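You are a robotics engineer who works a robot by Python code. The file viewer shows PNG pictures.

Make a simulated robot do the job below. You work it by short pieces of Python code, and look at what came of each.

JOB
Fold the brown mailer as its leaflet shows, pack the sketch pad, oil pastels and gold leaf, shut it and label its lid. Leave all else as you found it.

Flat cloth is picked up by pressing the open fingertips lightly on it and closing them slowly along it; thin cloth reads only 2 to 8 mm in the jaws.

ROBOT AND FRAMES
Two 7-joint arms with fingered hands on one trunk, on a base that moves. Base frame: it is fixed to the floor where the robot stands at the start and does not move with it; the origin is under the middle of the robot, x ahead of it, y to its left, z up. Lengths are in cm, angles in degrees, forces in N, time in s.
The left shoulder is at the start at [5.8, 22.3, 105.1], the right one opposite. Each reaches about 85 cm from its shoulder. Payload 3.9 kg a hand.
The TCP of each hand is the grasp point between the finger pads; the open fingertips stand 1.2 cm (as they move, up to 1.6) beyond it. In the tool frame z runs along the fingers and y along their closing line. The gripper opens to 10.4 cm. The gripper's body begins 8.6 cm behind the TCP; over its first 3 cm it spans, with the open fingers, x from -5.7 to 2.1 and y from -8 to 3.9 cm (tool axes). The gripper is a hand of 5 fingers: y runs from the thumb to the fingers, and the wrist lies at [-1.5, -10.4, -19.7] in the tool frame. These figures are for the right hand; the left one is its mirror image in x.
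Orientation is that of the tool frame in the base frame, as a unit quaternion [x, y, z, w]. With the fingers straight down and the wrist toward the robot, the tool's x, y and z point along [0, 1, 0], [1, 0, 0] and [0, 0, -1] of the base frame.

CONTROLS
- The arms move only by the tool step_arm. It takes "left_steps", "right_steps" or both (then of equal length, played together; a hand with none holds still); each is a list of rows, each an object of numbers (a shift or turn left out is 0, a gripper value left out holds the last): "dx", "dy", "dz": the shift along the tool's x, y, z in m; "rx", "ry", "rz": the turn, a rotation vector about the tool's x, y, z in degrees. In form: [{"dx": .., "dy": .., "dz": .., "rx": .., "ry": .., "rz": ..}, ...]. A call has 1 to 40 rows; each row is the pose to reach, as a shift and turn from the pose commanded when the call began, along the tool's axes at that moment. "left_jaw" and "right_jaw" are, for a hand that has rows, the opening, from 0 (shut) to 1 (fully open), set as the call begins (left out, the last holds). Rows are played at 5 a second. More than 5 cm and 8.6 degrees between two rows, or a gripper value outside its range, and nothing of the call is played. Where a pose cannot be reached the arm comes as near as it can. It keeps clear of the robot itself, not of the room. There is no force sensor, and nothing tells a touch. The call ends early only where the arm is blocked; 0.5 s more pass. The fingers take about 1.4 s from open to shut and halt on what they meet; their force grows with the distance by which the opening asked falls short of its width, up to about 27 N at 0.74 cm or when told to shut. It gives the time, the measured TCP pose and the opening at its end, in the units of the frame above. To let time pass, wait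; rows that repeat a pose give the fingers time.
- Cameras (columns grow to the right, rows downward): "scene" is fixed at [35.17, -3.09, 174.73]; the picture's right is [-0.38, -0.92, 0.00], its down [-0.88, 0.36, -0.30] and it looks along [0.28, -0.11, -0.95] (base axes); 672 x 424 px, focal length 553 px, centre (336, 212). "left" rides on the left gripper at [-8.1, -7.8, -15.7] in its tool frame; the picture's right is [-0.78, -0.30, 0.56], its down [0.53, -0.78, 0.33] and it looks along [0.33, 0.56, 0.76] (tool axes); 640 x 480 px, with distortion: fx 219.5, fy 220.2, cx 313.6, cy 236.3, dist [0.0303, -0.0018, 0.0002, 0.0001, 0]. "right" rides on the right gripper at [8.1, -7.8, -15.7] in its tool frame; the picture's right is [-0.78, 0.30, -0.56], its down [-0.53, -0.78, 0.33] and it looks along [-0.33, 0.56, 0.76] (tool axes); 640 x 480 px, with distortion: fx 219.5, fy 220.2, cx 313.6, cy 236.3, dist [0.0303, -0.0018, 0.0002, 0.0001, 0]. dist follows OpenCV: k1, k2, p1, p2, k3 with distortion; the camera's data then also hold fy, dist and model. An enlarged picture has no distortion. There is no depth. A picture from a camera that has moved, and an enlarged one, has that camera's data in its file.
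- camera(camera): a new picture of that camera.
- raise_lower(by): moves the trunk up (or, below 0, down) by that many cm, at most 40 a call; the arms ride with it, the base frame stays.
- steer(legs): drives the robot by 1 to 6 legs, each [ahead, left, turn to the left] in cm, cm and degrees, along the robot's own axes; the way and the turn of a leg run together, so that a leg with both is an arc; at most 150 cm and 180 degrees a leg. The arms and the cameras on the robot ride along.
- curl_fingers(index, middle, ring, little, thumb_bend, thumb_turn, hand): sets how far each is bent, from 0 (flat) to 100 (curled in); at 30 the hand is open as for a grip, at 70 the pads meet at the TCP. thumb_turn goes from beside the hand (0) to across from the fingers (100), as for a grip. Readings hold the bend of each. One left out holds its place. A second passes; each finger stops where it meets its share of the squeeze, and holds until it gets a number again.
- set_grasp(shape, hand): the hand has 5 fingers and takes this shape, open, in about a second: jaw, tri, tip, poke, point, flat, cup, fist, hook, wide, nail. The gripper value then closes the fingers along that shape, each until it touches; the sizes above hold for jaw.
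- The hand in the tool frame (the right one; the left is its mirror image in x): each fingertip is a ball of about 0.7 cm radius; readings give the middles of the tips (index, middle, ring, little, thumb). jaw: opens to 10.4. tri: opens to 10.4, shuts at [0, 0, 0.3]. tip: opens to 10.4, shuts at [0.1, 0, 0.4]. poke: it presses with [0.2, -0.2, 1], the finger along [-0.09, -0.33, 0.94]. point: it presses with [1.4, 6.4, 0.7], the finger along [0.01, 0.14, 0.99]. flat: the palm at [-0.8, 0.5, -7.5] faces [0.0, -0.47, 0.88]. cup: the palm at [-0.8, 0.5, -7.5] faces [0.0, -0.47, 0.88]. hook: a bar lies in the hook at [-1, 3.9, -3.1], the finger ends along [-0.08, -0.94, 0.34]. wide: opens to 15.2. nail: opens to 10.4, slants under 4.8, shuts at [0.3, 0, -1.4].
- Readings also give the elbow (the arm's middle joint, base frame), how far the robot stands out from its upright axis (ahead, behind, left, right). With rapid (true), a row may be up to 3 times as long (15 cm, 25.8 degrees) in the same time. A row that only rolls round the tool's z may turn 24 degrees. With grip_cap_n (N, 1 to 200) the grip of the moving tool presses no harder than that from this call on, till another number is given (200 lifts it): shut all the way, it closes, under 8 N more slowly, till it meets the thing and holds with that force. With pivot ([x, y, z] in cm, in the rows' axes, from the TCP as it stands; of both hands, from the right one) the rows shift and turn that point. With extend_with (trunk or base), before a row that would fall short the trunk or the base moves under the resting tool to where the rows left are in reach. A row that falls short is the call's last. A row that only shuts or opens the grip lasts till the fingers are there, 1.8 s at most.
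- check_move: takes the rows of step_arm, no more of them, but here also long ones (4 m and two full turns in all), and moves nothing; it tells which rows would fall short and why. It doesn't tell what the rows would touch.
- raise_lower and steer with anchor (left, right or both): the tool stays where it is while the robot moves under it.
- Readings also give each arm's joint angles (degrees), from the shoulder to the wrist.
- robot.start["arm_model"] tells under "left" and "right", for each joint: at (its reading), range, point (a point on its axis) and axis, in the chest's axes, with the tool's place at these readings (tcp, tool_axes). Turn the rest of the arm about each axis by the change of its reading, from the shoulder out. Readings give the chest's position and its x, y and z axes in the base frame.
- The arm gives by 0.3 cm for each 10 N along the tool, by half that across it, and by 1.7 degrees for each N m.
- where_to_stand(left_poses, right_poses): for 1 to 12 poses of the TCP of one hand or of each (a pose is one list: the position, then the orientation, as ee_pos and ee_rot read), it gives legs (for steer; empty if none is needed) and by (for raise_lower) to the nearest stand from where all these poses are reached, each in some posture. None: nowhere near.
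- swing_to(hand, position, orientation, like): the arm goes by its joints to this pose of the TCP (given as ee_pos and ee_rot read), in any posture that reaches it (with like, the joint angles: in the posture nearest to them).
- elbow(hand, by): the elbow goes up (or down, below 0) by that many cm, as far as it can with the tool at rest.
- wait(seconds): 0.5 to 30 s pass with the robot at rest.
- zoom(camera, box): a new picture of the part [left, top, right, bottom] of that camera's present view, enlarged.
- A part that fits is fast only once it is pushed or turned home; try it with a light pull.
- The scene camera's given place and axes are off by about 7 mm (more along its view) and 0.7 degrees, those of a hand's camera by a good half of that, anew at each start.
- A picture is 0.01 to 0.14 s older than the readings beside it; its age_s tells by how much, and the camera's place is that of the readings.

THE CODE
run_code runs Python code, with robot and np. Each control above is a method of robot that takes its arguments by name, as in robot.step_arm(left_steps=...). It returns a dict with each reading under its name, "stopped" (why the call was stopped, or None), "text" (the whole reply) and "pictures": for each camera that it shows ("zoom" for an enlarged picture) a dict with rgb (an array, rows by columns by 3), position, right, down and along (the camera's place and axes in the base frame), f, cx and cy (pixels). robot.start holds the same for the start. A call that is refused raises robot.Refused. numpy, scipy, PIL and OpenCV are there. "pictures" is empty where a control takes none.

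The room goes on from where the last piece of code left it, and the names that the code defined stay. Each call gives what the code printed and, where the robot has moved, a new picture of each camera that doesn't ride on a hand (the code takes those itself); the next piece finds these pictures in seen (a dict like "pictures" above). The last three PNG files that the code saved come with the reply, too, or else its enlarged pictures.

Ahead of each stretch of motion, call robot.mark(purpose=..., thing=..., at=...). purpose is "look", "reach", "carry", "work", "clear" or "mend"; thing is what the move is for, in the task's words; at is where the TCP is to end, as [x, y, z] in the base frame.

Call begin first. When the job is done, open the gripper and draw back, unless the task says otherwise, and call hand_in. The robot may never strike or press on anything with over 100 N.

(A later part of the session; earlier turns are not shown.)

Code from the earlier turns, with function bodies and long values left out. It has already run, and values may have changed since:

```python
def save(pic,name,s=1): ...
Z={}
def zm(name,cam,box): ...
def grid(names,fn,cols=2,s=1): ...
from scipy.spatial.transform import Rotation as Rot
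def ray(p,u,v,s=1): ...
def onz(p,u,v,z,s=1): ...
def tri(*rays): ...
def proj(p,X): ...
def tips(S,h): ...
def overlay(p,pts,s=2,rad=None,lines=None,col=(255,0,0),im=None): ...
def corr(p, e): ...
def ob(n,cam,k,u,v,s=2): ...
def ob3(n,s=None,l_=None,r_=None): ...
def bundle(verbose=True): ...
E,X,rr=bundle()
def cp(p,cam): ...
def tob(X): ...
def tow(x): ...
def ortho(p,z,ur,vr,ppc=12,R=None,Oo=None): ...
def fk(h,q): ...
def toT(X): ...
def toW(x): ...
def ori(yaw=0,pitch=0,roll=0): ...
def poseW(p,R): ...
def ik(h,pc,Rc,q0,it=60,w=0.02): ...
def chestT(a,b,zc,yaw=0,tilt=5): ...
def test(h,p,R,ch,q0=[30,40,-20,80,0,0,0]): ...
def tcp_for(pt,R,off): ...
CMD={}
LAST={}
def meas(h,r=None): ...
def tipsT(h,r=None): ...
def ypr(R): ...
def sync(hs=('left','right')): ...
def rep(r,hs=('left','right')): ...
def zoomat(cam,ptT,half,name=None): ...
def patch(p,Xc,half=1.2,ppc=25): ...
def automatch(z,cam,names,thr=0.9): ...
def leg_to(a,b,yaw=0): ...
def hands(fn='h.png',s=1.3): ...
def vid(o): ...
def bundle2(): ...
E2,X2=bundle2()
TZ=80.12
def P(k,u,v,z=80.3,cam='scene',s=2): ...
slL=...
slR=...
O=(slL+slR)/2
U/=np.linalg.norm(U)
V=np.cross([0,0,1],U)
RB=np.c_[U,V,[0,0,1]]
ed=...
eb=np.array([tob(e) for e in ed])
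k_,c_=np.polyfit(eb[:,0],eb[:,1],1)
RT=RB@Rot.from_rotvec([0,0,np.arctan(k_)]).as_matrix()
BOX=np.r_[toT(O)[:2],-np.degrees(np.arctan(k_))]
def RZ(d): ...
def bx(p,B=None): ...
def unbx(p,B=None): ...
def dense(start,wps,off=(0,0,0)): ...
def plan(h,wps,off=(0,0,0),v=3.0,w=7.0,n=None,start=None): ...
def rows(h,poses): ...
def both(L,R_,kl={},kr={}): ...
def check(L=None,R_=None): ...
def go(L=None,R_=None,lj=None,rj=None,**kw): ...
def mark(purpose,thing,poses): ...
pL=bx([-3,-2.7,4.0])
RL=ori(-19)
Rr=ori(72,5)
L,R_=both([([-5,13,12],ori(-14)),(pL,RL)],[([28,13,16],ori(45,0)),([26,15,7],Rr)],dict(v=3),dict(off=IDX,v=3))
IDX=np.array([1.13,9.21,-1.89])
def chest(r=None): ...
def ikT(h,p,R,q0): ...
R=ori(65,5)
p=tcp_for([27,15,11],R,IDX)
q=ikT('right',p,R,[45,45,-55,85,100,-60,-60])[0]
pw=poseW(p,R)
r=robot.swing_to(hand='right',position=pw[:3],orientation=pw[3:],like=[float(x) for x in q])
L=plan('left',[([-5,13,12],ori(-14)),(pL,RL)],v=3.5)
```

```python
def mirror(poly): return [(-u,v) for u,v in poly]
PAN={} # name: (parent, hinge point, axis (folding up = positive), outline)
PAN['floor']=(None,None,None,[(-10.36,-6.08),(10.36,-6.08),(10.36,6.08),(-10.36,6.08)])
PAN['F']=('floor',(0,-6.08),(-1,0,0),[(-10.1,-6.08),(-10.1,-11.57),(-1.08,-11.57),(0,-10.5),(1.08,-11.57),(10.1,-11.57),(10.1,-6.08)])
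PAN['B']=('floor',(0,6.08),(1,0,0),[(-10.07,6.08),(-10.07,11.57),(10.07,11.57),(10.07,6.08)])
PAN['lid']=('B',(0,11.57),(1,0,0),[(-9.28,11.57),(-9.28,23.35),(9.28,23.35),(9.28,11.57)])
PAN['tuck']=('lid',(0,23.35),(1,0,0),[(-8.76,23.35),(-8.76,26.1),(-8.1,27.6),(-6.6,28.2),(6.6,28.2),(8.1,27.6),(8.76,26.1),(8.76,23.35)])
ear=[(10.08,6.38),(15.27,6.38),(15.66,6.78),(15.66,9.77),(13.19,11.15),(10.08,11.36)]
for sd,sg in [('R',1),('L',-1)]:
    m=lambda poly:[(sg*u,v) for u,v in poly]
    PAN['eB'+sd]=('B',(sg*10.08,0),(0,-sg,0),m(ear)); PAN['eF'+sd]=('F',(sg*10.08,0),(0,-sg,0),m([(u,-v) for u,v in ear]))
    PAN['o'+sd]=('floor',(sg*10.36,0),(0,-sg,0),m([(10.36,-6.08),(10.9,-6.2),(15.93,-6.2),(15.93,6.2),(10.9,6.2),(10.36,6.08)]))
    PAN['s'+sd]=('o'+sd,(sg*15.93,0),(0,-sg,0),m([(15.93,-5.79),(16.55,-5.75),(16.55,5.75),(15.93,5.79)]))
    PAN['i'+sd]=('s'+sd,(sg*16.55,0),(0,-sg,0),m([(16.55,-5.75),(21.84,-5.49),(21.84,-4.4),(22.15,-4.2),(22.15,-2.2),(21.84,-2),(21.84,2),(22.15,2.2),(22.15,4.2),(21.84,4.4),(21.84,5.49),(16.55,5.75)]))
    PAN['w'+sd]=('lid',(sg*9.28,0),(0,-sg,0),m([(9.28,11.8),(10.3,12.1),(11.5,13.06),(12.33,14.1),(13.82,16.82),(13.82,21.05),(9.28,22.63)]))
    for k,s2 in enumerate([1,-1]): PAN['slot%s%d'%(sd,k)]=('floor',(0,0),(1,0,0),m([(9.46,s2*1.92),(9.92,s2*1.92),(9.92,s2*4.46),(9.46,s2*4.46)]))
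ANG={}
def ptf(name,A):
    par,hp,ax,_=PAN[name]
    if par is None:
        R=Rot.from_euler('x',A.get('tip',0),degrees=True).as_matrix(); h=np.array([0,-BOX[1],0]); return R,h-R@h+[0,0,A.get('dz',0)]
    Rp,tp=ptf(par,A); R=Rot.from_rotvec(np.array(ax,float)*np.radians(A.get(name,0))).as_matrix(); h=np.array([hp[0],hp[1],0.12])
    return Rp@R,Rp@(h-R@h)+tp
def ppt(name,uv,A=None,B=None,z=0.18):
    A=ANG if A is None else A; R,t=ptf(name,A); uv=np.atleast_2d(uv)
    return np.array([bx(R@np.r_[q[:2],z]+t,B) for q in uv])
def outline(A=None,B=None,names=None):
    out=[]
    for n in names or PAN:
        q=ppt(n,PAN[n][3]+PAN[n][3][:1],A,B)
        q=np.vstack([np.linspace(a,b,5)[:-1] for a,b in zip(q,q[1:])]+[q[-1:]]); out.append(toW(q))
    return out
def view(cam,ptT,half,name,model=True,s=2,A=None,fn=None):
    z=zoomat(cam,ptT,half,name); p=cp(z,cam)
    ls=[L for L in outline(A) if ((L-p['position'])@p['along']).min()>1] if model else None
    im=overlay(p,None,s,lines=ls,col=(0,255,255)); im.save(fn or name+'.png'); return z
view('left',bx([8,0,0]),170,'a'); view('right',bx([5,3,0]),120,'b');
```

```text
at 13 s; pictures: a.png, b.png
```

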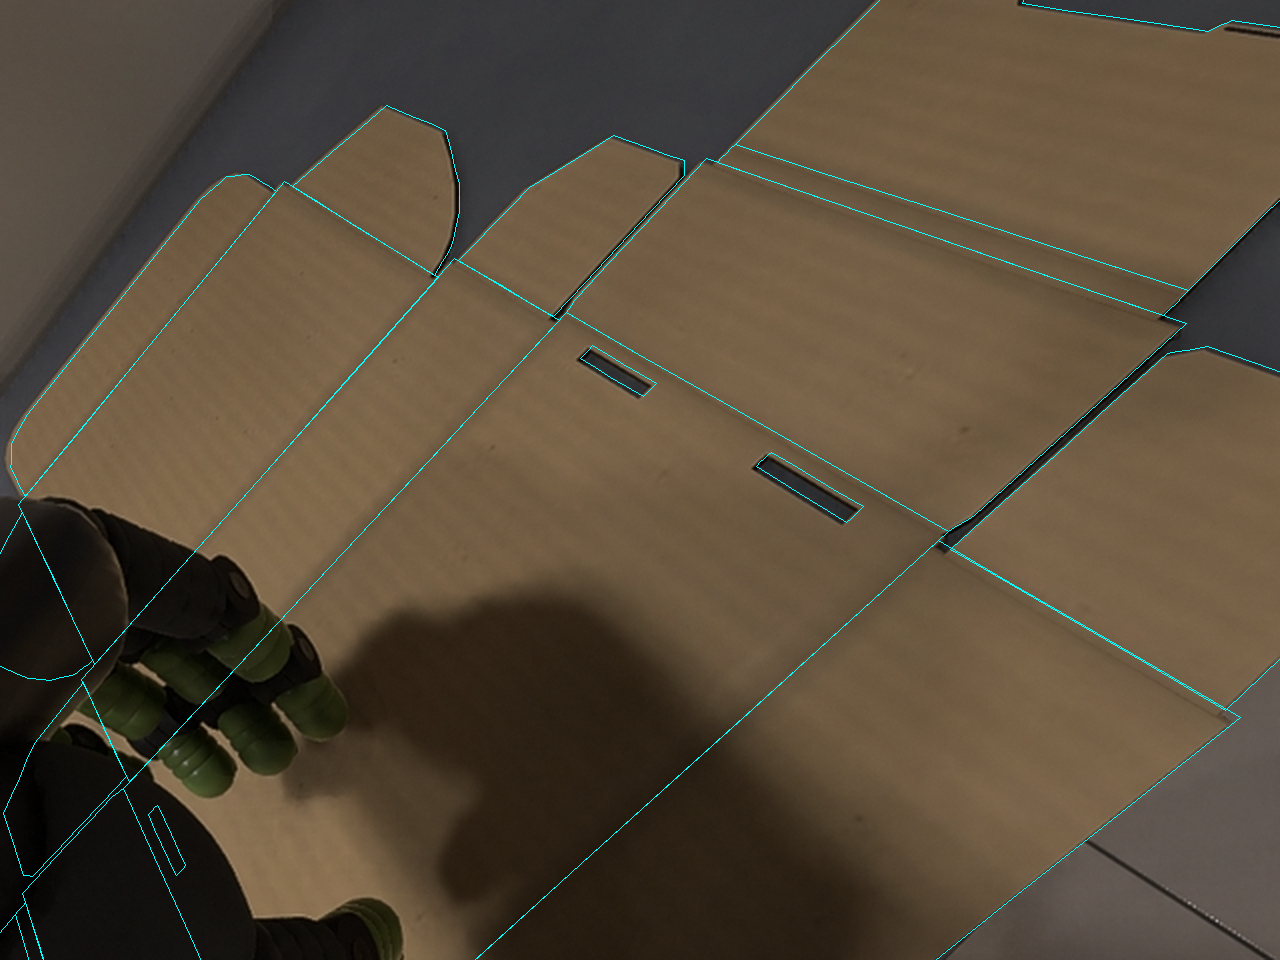

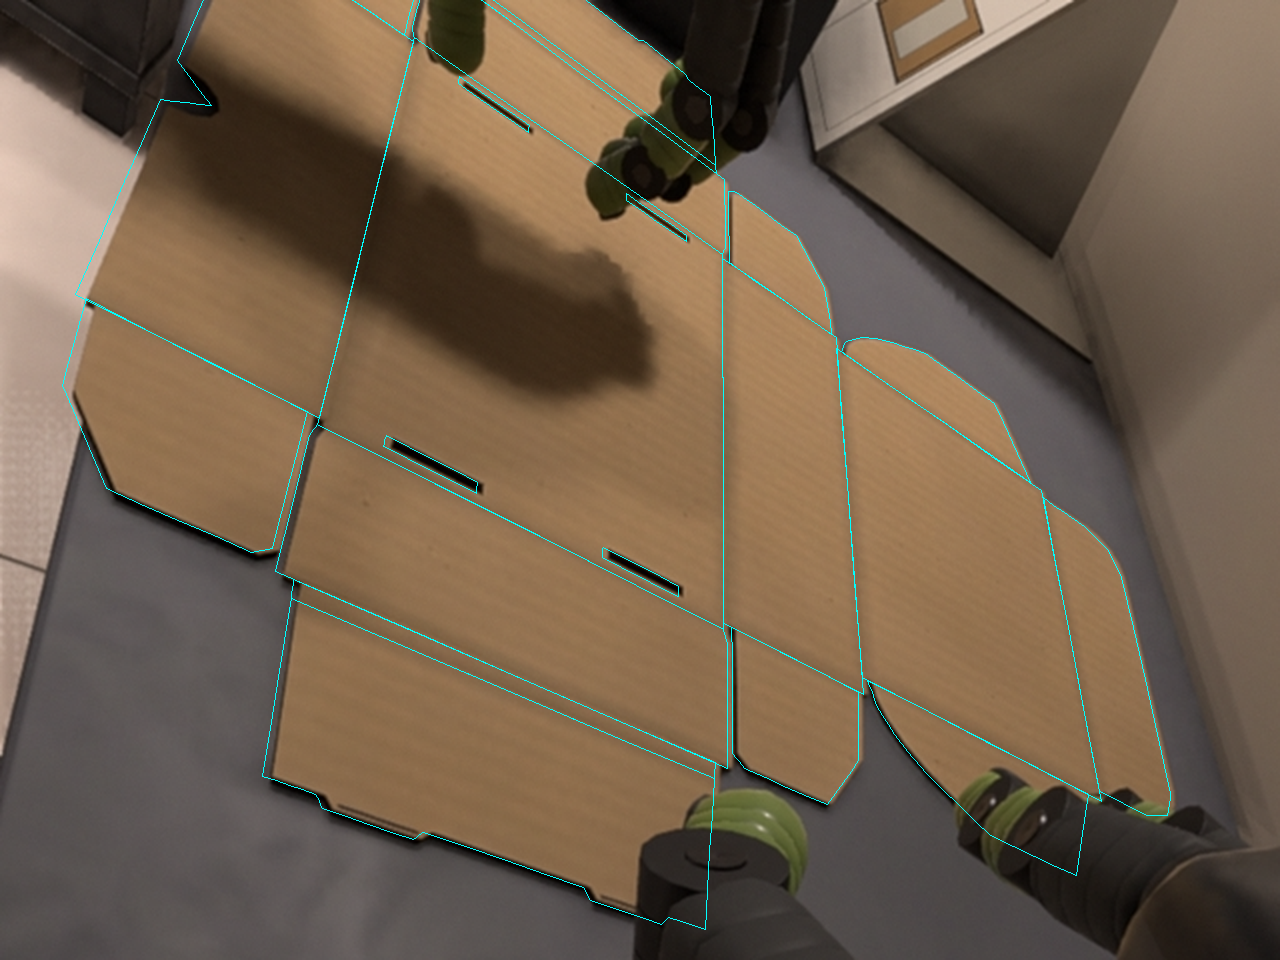

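```python
pL=bx([-3,-2.6,1.1])
L=plan('left',[(pL,RL)],v=1.0)
mark('reach','brown mailer floor panel',L); go(L)
print(LAST['r']['left_fingertips'],LAST['r']['left_bend'],[unbx(t) for t in tipsT('left')])
view('right',bx([-3,-2,1]),50,'b',model=False); view('left',bx([0,-2,0]),90,'a');
```

```text
t 14.8
left [-2.35  9.41  1.46] [-19.   0.   0.] w 3.75 err [-0.05 -0.11  0.36] 0.0deg q [ 38.  14. -47. 100.  17. -82.  32.] elb [-30. -18.  11.]
right [35.56 12.24  8.2 ] [64.7  5.   0.4] w 6.08 err [-0.08  0.02 -0.11] 0.4deg q [ 55.  55. -44.  69. 103. -75. -64.] elb [ 47. -22.  25.]
[[-0.65, 2.68, 0.46], [1.09, 2.54, 0.38], [2.69, 2.69, -0.09], [4.28, 2.89, -1.25], [0.0, -2.78, 0.31]] [55.0, 56.0, 55.0, 55.0, 56.0, 100.0] [array([-1.73, -0.28,  1.  ]), array([-3.45,  0.02,  1.08]), array([-4.96,  0.58,  1.55]), array([-6.45,  1.17,  2.71]), array([-3.75, -5.4 ,  1.15])]
at 15 s; pictures: scene, b.png, a.png
```

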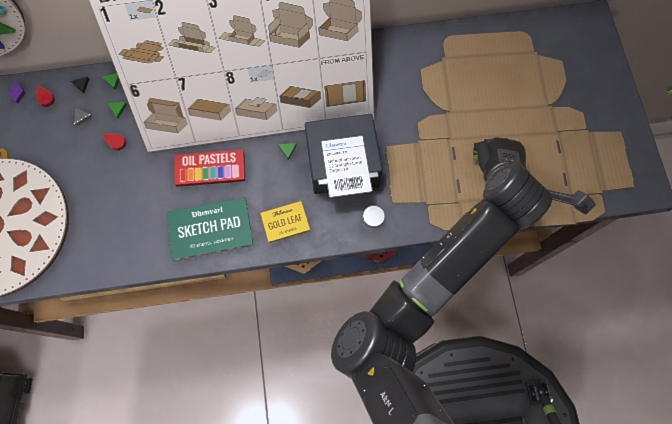

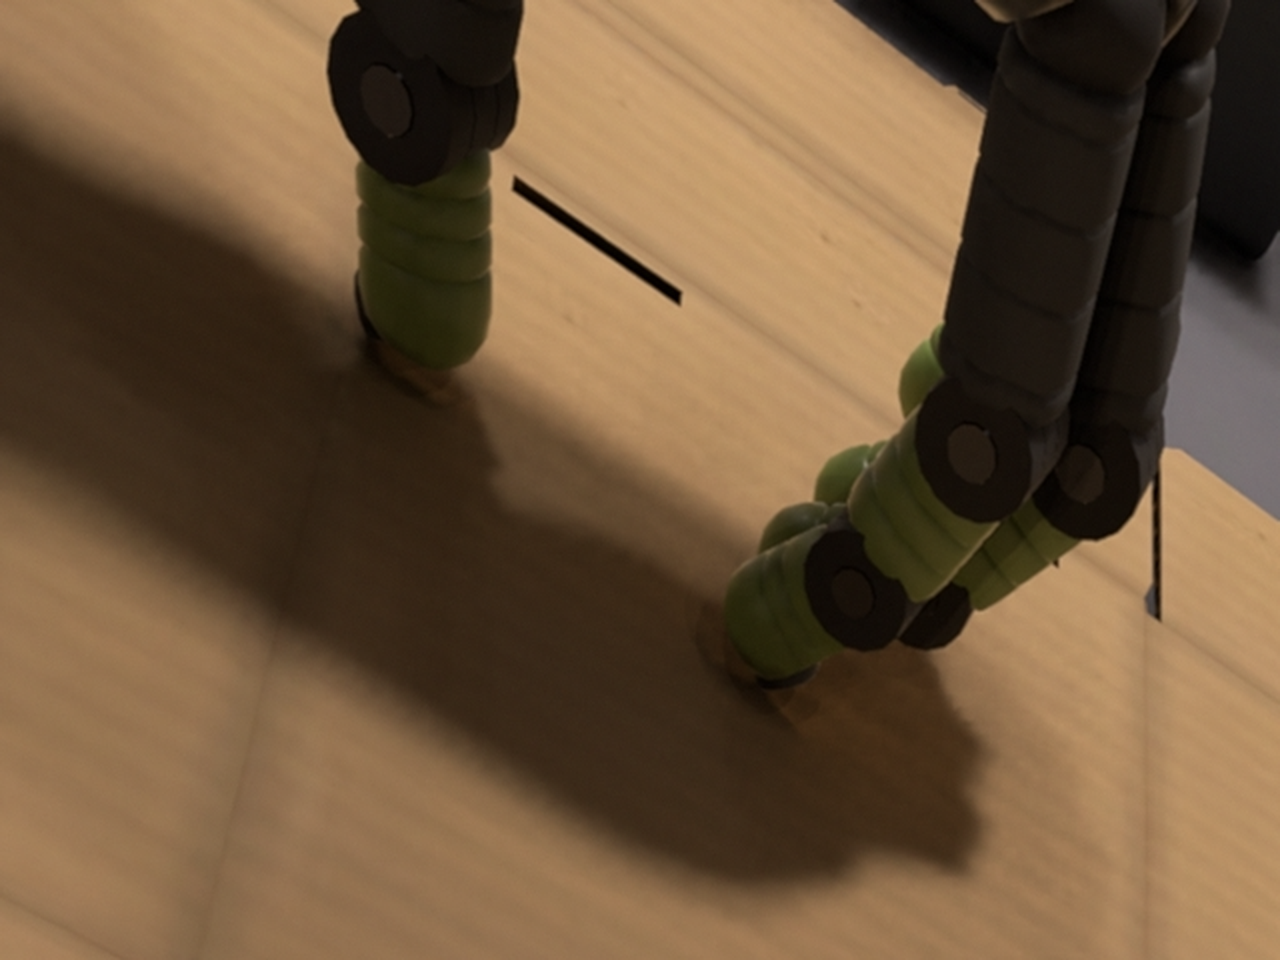

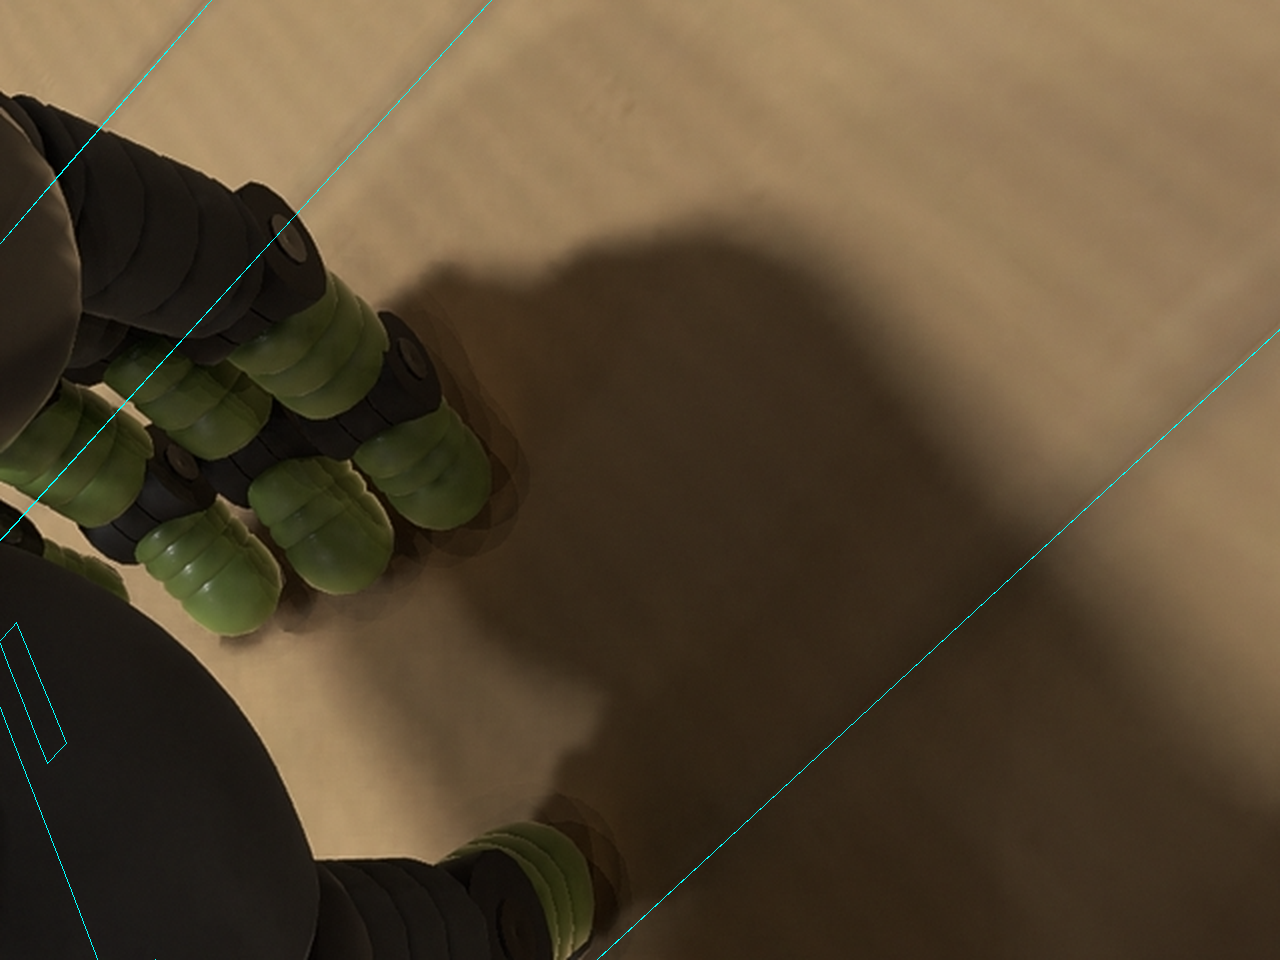

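```python
BOX0=BOX.copy(); BT=np.array([3.2,3.5,0.])
def dragpose(f,z=1.2):
    B=BOX0+(BT-BOX0)*f; return bx([-3,-2.6,z],B),ori(-19+B[2]-BOX0[2]),B
p,R,B=dragpose(0.35)
L=plan('left',[(p,R)],v=1.0)
mark('work','brown mailer: slide it to the table edge',L); go(L)
BOX=B
view('left',bx([8,0,0]),170,'a'); view('right',bx([5,3,0]),120,'b');
```

```text
t 16.3
left [-1.63  6.44  1.37] [-17.3   0.    0. ] w 3.85 err [-0.2  -0.06  0.17] 0.2deg q [ 35.  13. -48. 105.  13. -86.  36.] elb [-29. -19.  10.]
right [35.56 12.25  8.21] [64.7  5.   0.4] w 6.04 err [-0.08  0.03 -0.1 ] 0.4deg q [ 55.  55. -44.  69. 103. -75. -64.] elb [ 47. -22.  26.]
at 16 s; pictures: scene, a.png, b.png
```

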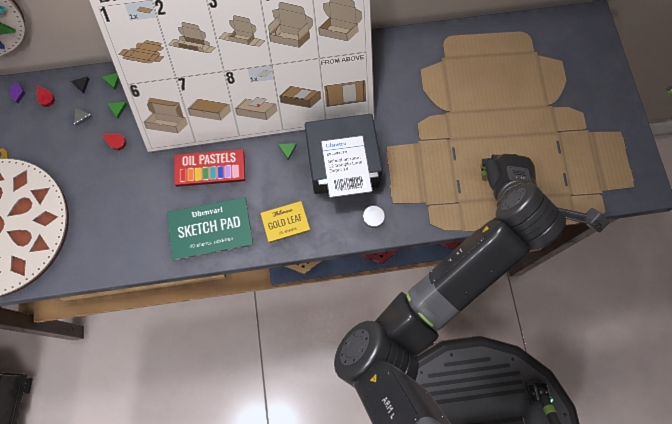

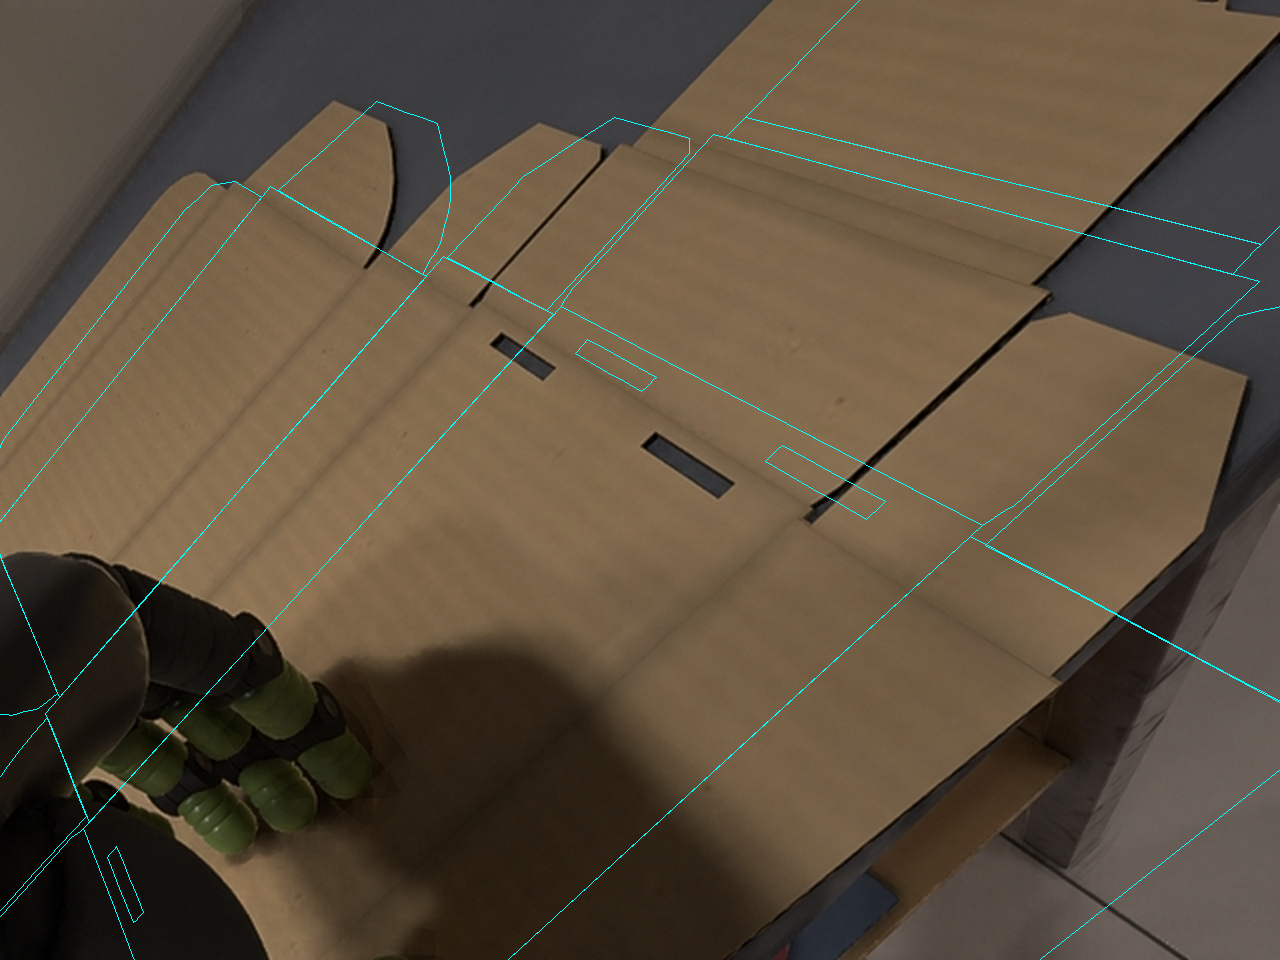

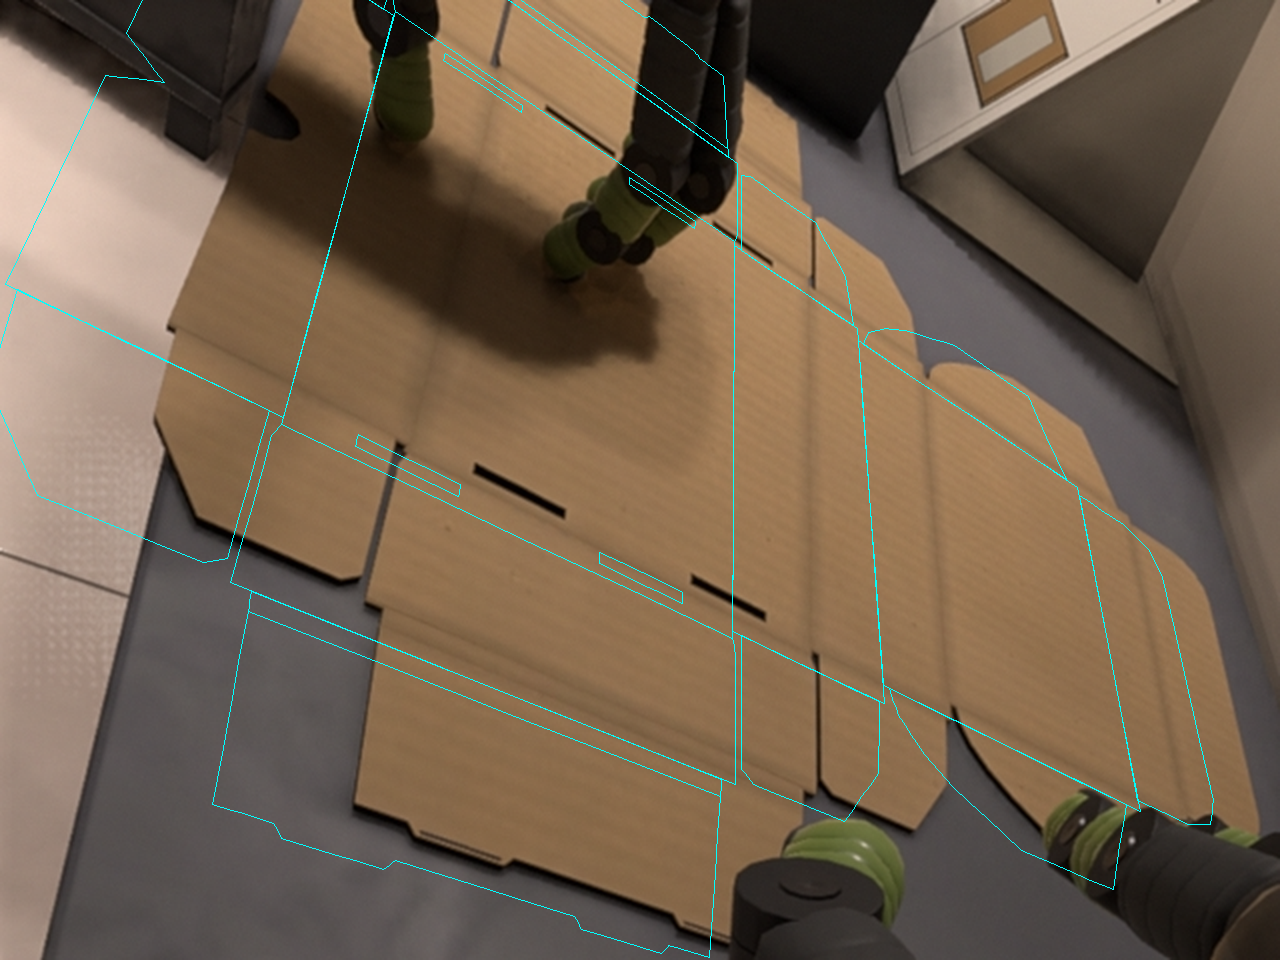

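```python
BOX=BOX0.copy()
RL=ori(-17,-2,-4)
L=plan('left',[(bx([-3.6,-4.9,2.2]),RL)],v=1.5)
mark('mend','brown mailer floor panel',L); go(L)
rep(robot.curl_fingers(hand='left',index=30,middle=30,ring=30,little=30,thumb_bend=70))
print(LAST['r']['left_fingertips'],LAST['r']['left_bend'],np.array([unbx(t) for t in tipsT('left')]))
view('right',bx([-3,-2,2]),60,'b',model=False);
```

```text
t 17.2
left [-3.14  7.11  2.32] [-16.9  -2.4  -4.2] w 3.96 err [-0.07 -0.16  0.12] 0.4deg q [ 36.  15. -44. 105.  20. -86.  35.] elb [-31. -19.  11.]
right [35.52 12.27  8.22] [64.7  5.   0.4] w 6.13 err [-0.12  0.05 -0.09] 0.4deg q [ 55.  55. -44.  70. 103. -75. -64.] elb [ 47. -22.  25.]
t 18.4
left [-3.12  7.11  2.34] [-16.8  -2.2  -4.2] w 4.5 err [-0.04 -0.16  0.14] 0.3deg q [ 36.  15. -44. 105.  20. -86.  35.] elb [-31. -19.  11.]
right [35.56 12.26  8.21] [64.7  5.   0.4] w 6.13 err [-0.09  0.04 -0.1 ] 0.4deg q [ 55.  55. -44.  70. 103. -75. -64.] elb [ 47. -22.  25.]
[[-0.62, 5.1, 0.57], [1.07, 5.98, 0.44], [2.69, 5.97, -0.02], [4.22, 5.31, -1.67], [-0.19, -0.78, 0.4]] [35.0, 30.0, 30.0, 36.0, 74.0, 100.0] [[-1.88 -0.26  1.62]
 [-3.35  0.97  1.59]
 [-4.96  1.33  1.94]
 [-6.69  1.1   3.49]
 [-3.59 -5.89  1.99]]
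at 18 s; pictures: scene, b.png
```

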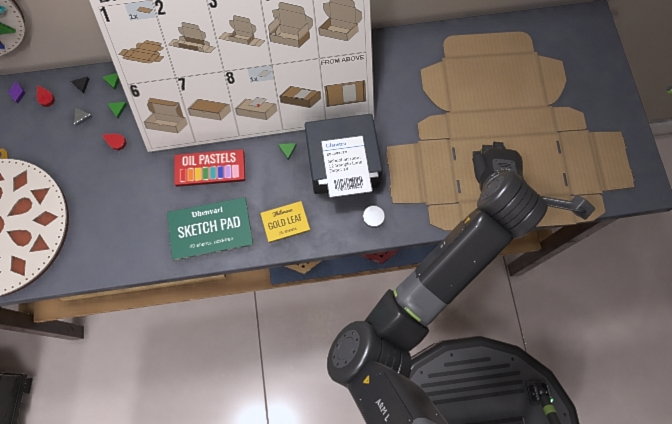

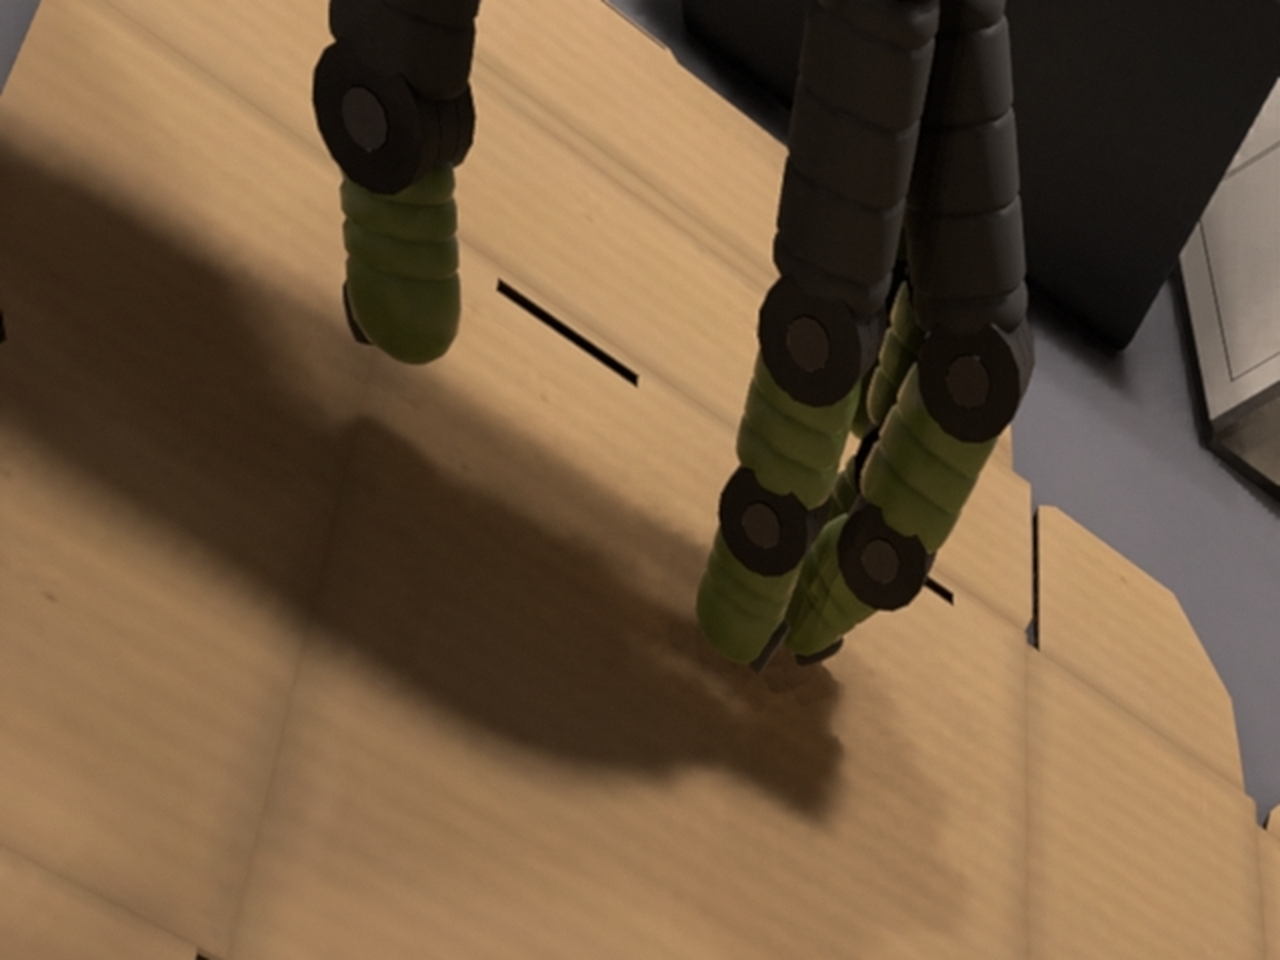

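```python
TH=np.array([-0.19,-0.78,0.4]); RL=ori(-17,7,0)
t0=bx([-3.0,-5.2,0.72]); dvec=np.array([2.2,-8.4,0])
L=plan('left',[(t0+[0,0,0.6],RL),(t0,RL)],off=TH,v=0.6,w=5)
mark('reach','brown mailer floor panel',L); go(L)
print(np.array([unbx(t) for t in tipsT('left')]))
L=plan('left',[(t0+dvec*0.33,RL)],off=TH,v=1.0)
mark('work','brown mailer: slide it to the table edge',L); go(L)
print(tipsT('left'))
BOX=BOX0+np.r_[dvec[:2]*0.33,0]
view('left',bx([8,0,0]),170,'a'); view('right',bx([-3,-2,2]),60,'b',model=False);
```

```text
t 19.8
left [-2.6   7.36  1.39] [-16.9   6.8  -0. ] w 5.05 err [-0.14 -0.32  0.18] 0.2deg q [ 32.  16. -48. 108.   8. -79.  37.] elb [-31. -21.   9.]
right [35.55 12.23  8.21] [64.7  5.   0.2] w 6.07 err [-0.1   0.01 -0.1 ] 0.4deg q [ 55.  55. -44.  69. 103. -75. -64.] elb [ 47. -22.  25.]
[[-1.33  0.5   1.66]
 [-2.87  1.3   1.66]
 [-4.46  1.59  2.12]
 [-6.11  1.17  3.73]
 [-3.15 -5.65  1.17]]
t 21.1
left [-1.97  4.8   1.26] [-16.9   6.8  -0.1] w 4.82 err [-0.23 -0.1   0.05] 0.3deg q [ 30.  16. -50. 113.   6. -81.  40.] elb [-31. -22.   8.]
right [35.57 12.25  8.21] [64.7  5.   0.4] w 6.11 err [-0.07  0.04 -0.1 ] 0.4deg q [ 55.  55. -44.  70. 103. -75. -64.] elb [ 47. -22.  25.]
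[[ 0.36 10.06  1.63]
 [-1.24 10.85  1.53]
 [-2.81 11.26  1.98]
 [-4.62 10.95  3.67]
 [-1.88  4.13  1.28]]
at 21 s; pictures: scene, a.png, b.png
```

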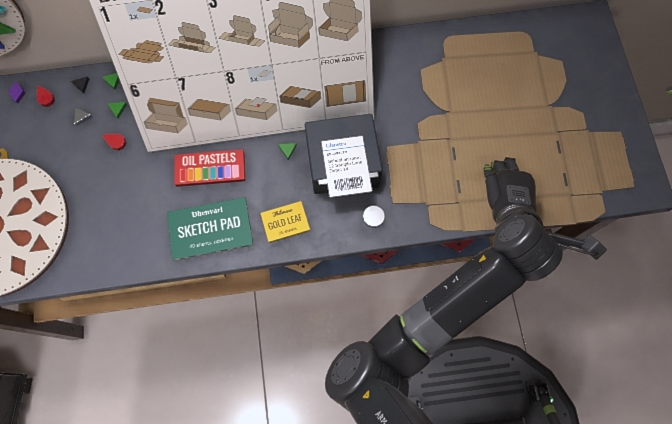

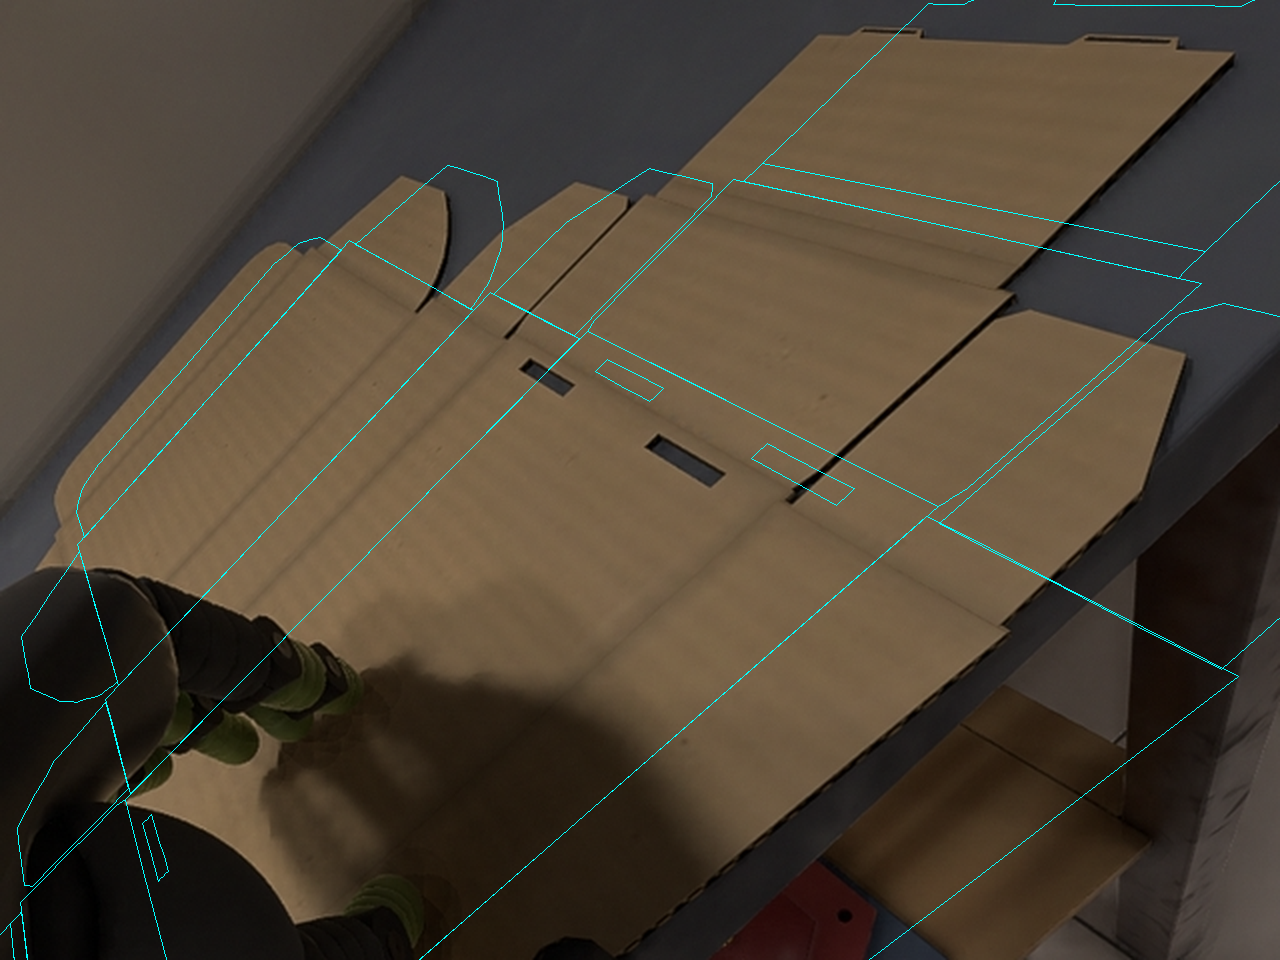

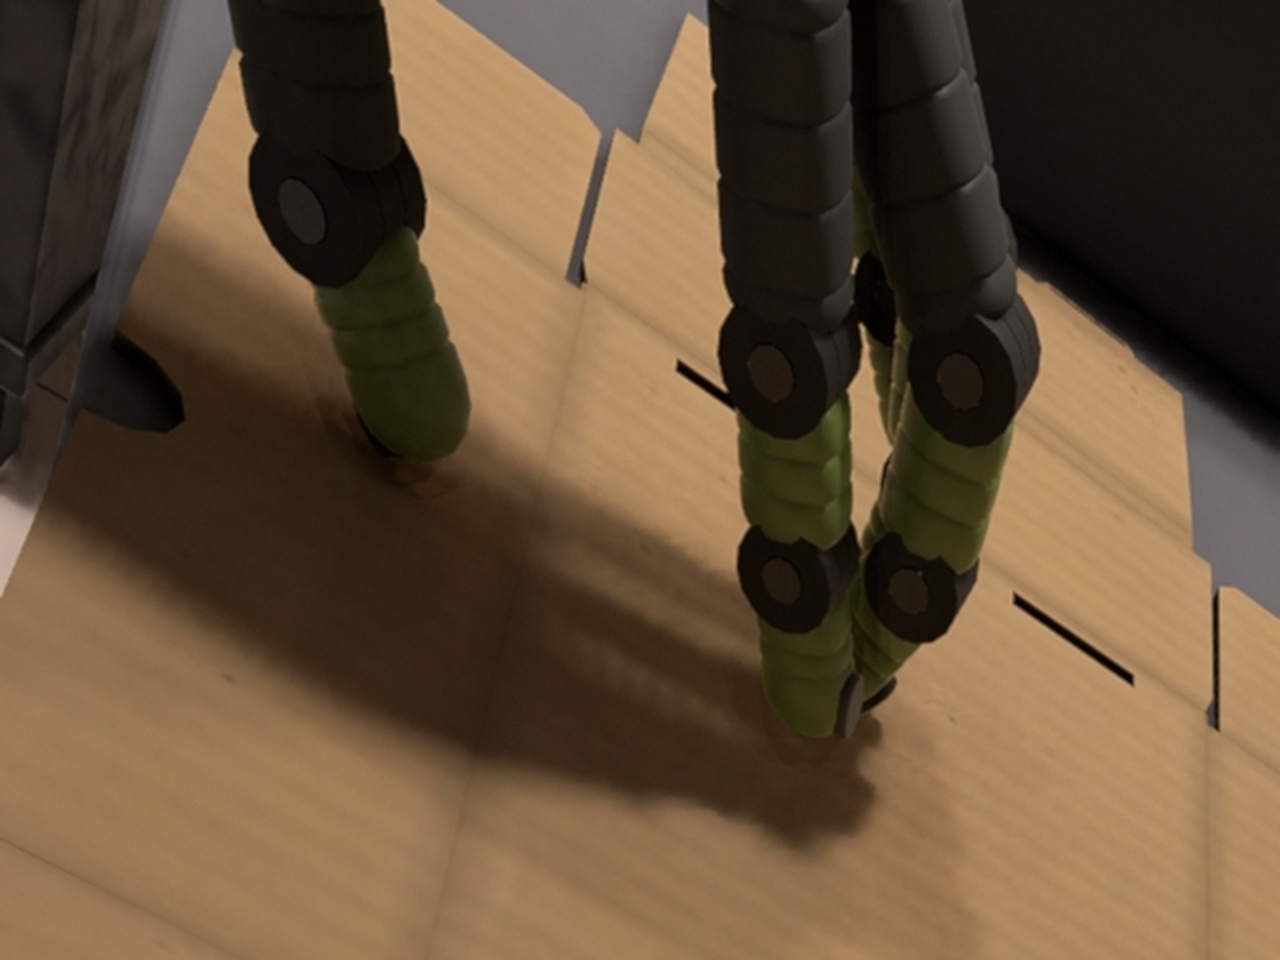

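```python
BOX=BOX0.copy()
RL=ori(-15,-10,0)
L=plan('left',[(bx([-3.0,-6.8,2.0]),ori(-17,3,0)),(bx([-3.0,-5.4,3.0]),RL)],off=TH,v=1.5,w=6)
mark('mend','brown mailer floor panel',L); go(L)
rep(robot.curl_fingers(hand='left',index=12,middle=12,ring=10,little=12,thumb_bend=80))
print(LAST['r']['left_fingertips'],LAST['r']['left_bend'],np.array([unbx(t) for t in tipsT('left')]))
view('right',bx([-3,-1,3]),60,'b',model=False);
```

```text
t 22.5
left [-2.75  7.38  3.45] [-14.9 -10.4  -0.1] w 4.96 err [-0.28 -0.21  0.19] 0.4deg q [ 44.  12. -47.  99.  23. -96.  37.] elb [-28. -15.  12.]
right [35.55 12.28  8.2 ] [64.7  5.   0.4] w 6.12 err [-0.09  0.06 -0.11] 0.4deg q [ 55.  55. -44.  70. 103. -75. -64.] elb [ 47. -22.  26.]
t 23.8
left [-2.75  7.36  3.44] [-15.  -10.3   0. ] w 5.96 err [-0.27 -0.23  0.18] 0.3deg q [ 44.  12. -47.  99.  23. -95.  37.] elb [-29. -15.  13.]
right [35.56 12.26  8.21] [64.7  5.   0.2] w 6.09 err [-0.09  0.04 -0.1 ] 0.4deg q [ 55.  55. -44.  70. 103. -75. -64.] elb [ 47. -22.  26.]
[[-0.87, 8.36, -1.09], [1.11, 8.9, -0.51], [3.03, 8.59, -1.33], [4.76, 6.68, -2.65], [-0.04, 0.84, -0.44]] [12.0, 12.0, 10.0, 14.0, 93.0, 87.0] [[-0.86  3.32  3.01]
 [-2.73  4.11  2.35]
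 [-4.64  4.31  3.21]
 [-6.65  3.02  4.85]
 [-3.08 -3.91  3.72]]
at 24 s; pictures: scene, b.png
```

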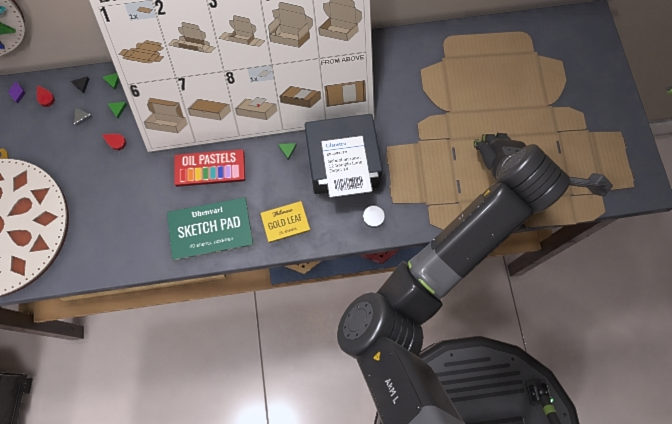

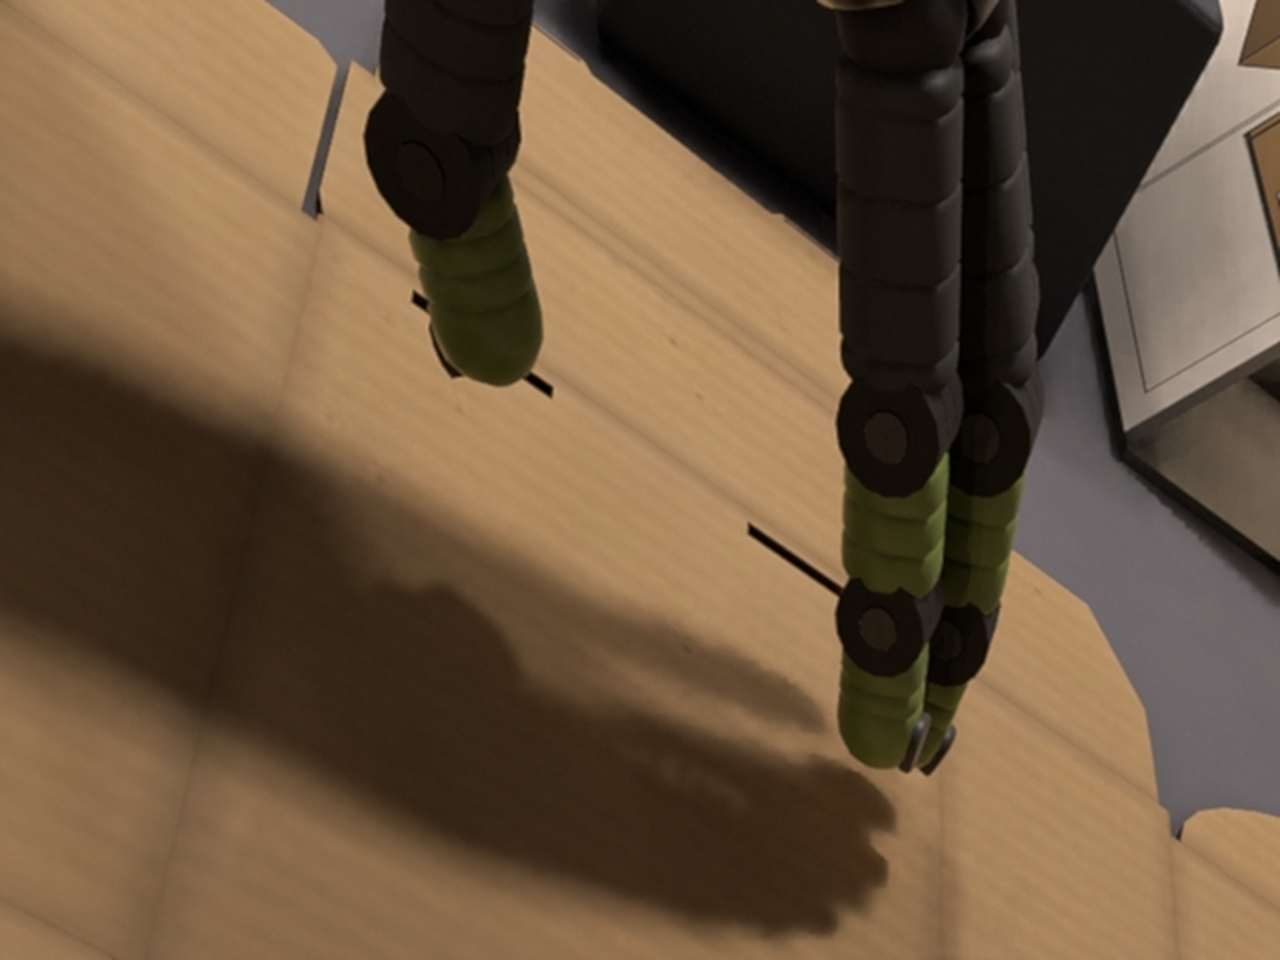

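```python
z=Z['b']; p=cp(z,'right'); T_=tipsT('left'); R=meas('left')[1]
ls=[]
for t in T_[[0,1,4]]:
    ls.append(toW(np.array([t-[0,0,1.2],t+[0,0,7]]))); yb=R[:,1].copy(); yb[2]=0; ls.append(toW(np.array([t-yb*1.5,t+yb*1.5])))
overlay(p,toW(T_),2,0.7,lines=ls).save('b.png')
# joint centres of the index and thumb, taken in the plane of the finger
def inplane(u,v,pt,n):
    o,d=ray(p,u,v,2); o=toT(o); d=RT.T@d; return o+d*((pt-o)@n)/(d@n)
p0=meas('left')[0]
for nm,(u,v),i in [('DIP',(878,628),0),('PIP',(884,436),0),('tip',(880,725),0),('nail',(906,772),0),('mDIP',(948,640),1),('mPIP',(980,438),1),('mnail',(928,774),1),('IP',(420,170),4),('ttip',(489,332),4),('tnail',(455,377),4)]:
    off=0.75 if nm[-2:]=='IP' else 0
    print(nm,(inplane(u,v,T_[i]-R[:,0]*off,R[:,0])-p0)@R)
```

```text
DIP [-1.62  7.42 -2.29]
PIP [-1.62  5.85 -4.26]
tip [-0.87  8.46 -0.93]
nail [-0.87  9.21 -0.72]
mDIP [ 0.36  8.57 -2.18]
mPIP [ 0.36  7.06 -4.6 ]
mnail [ 1.11  9.84 -0.07]
IP [-0.79 -0.59 -1.39]
ttip [-0.04  1.11 -0.18]
tnail [-0.04  1.06  0.7 ]
at 24 s; pictures: b.png
```

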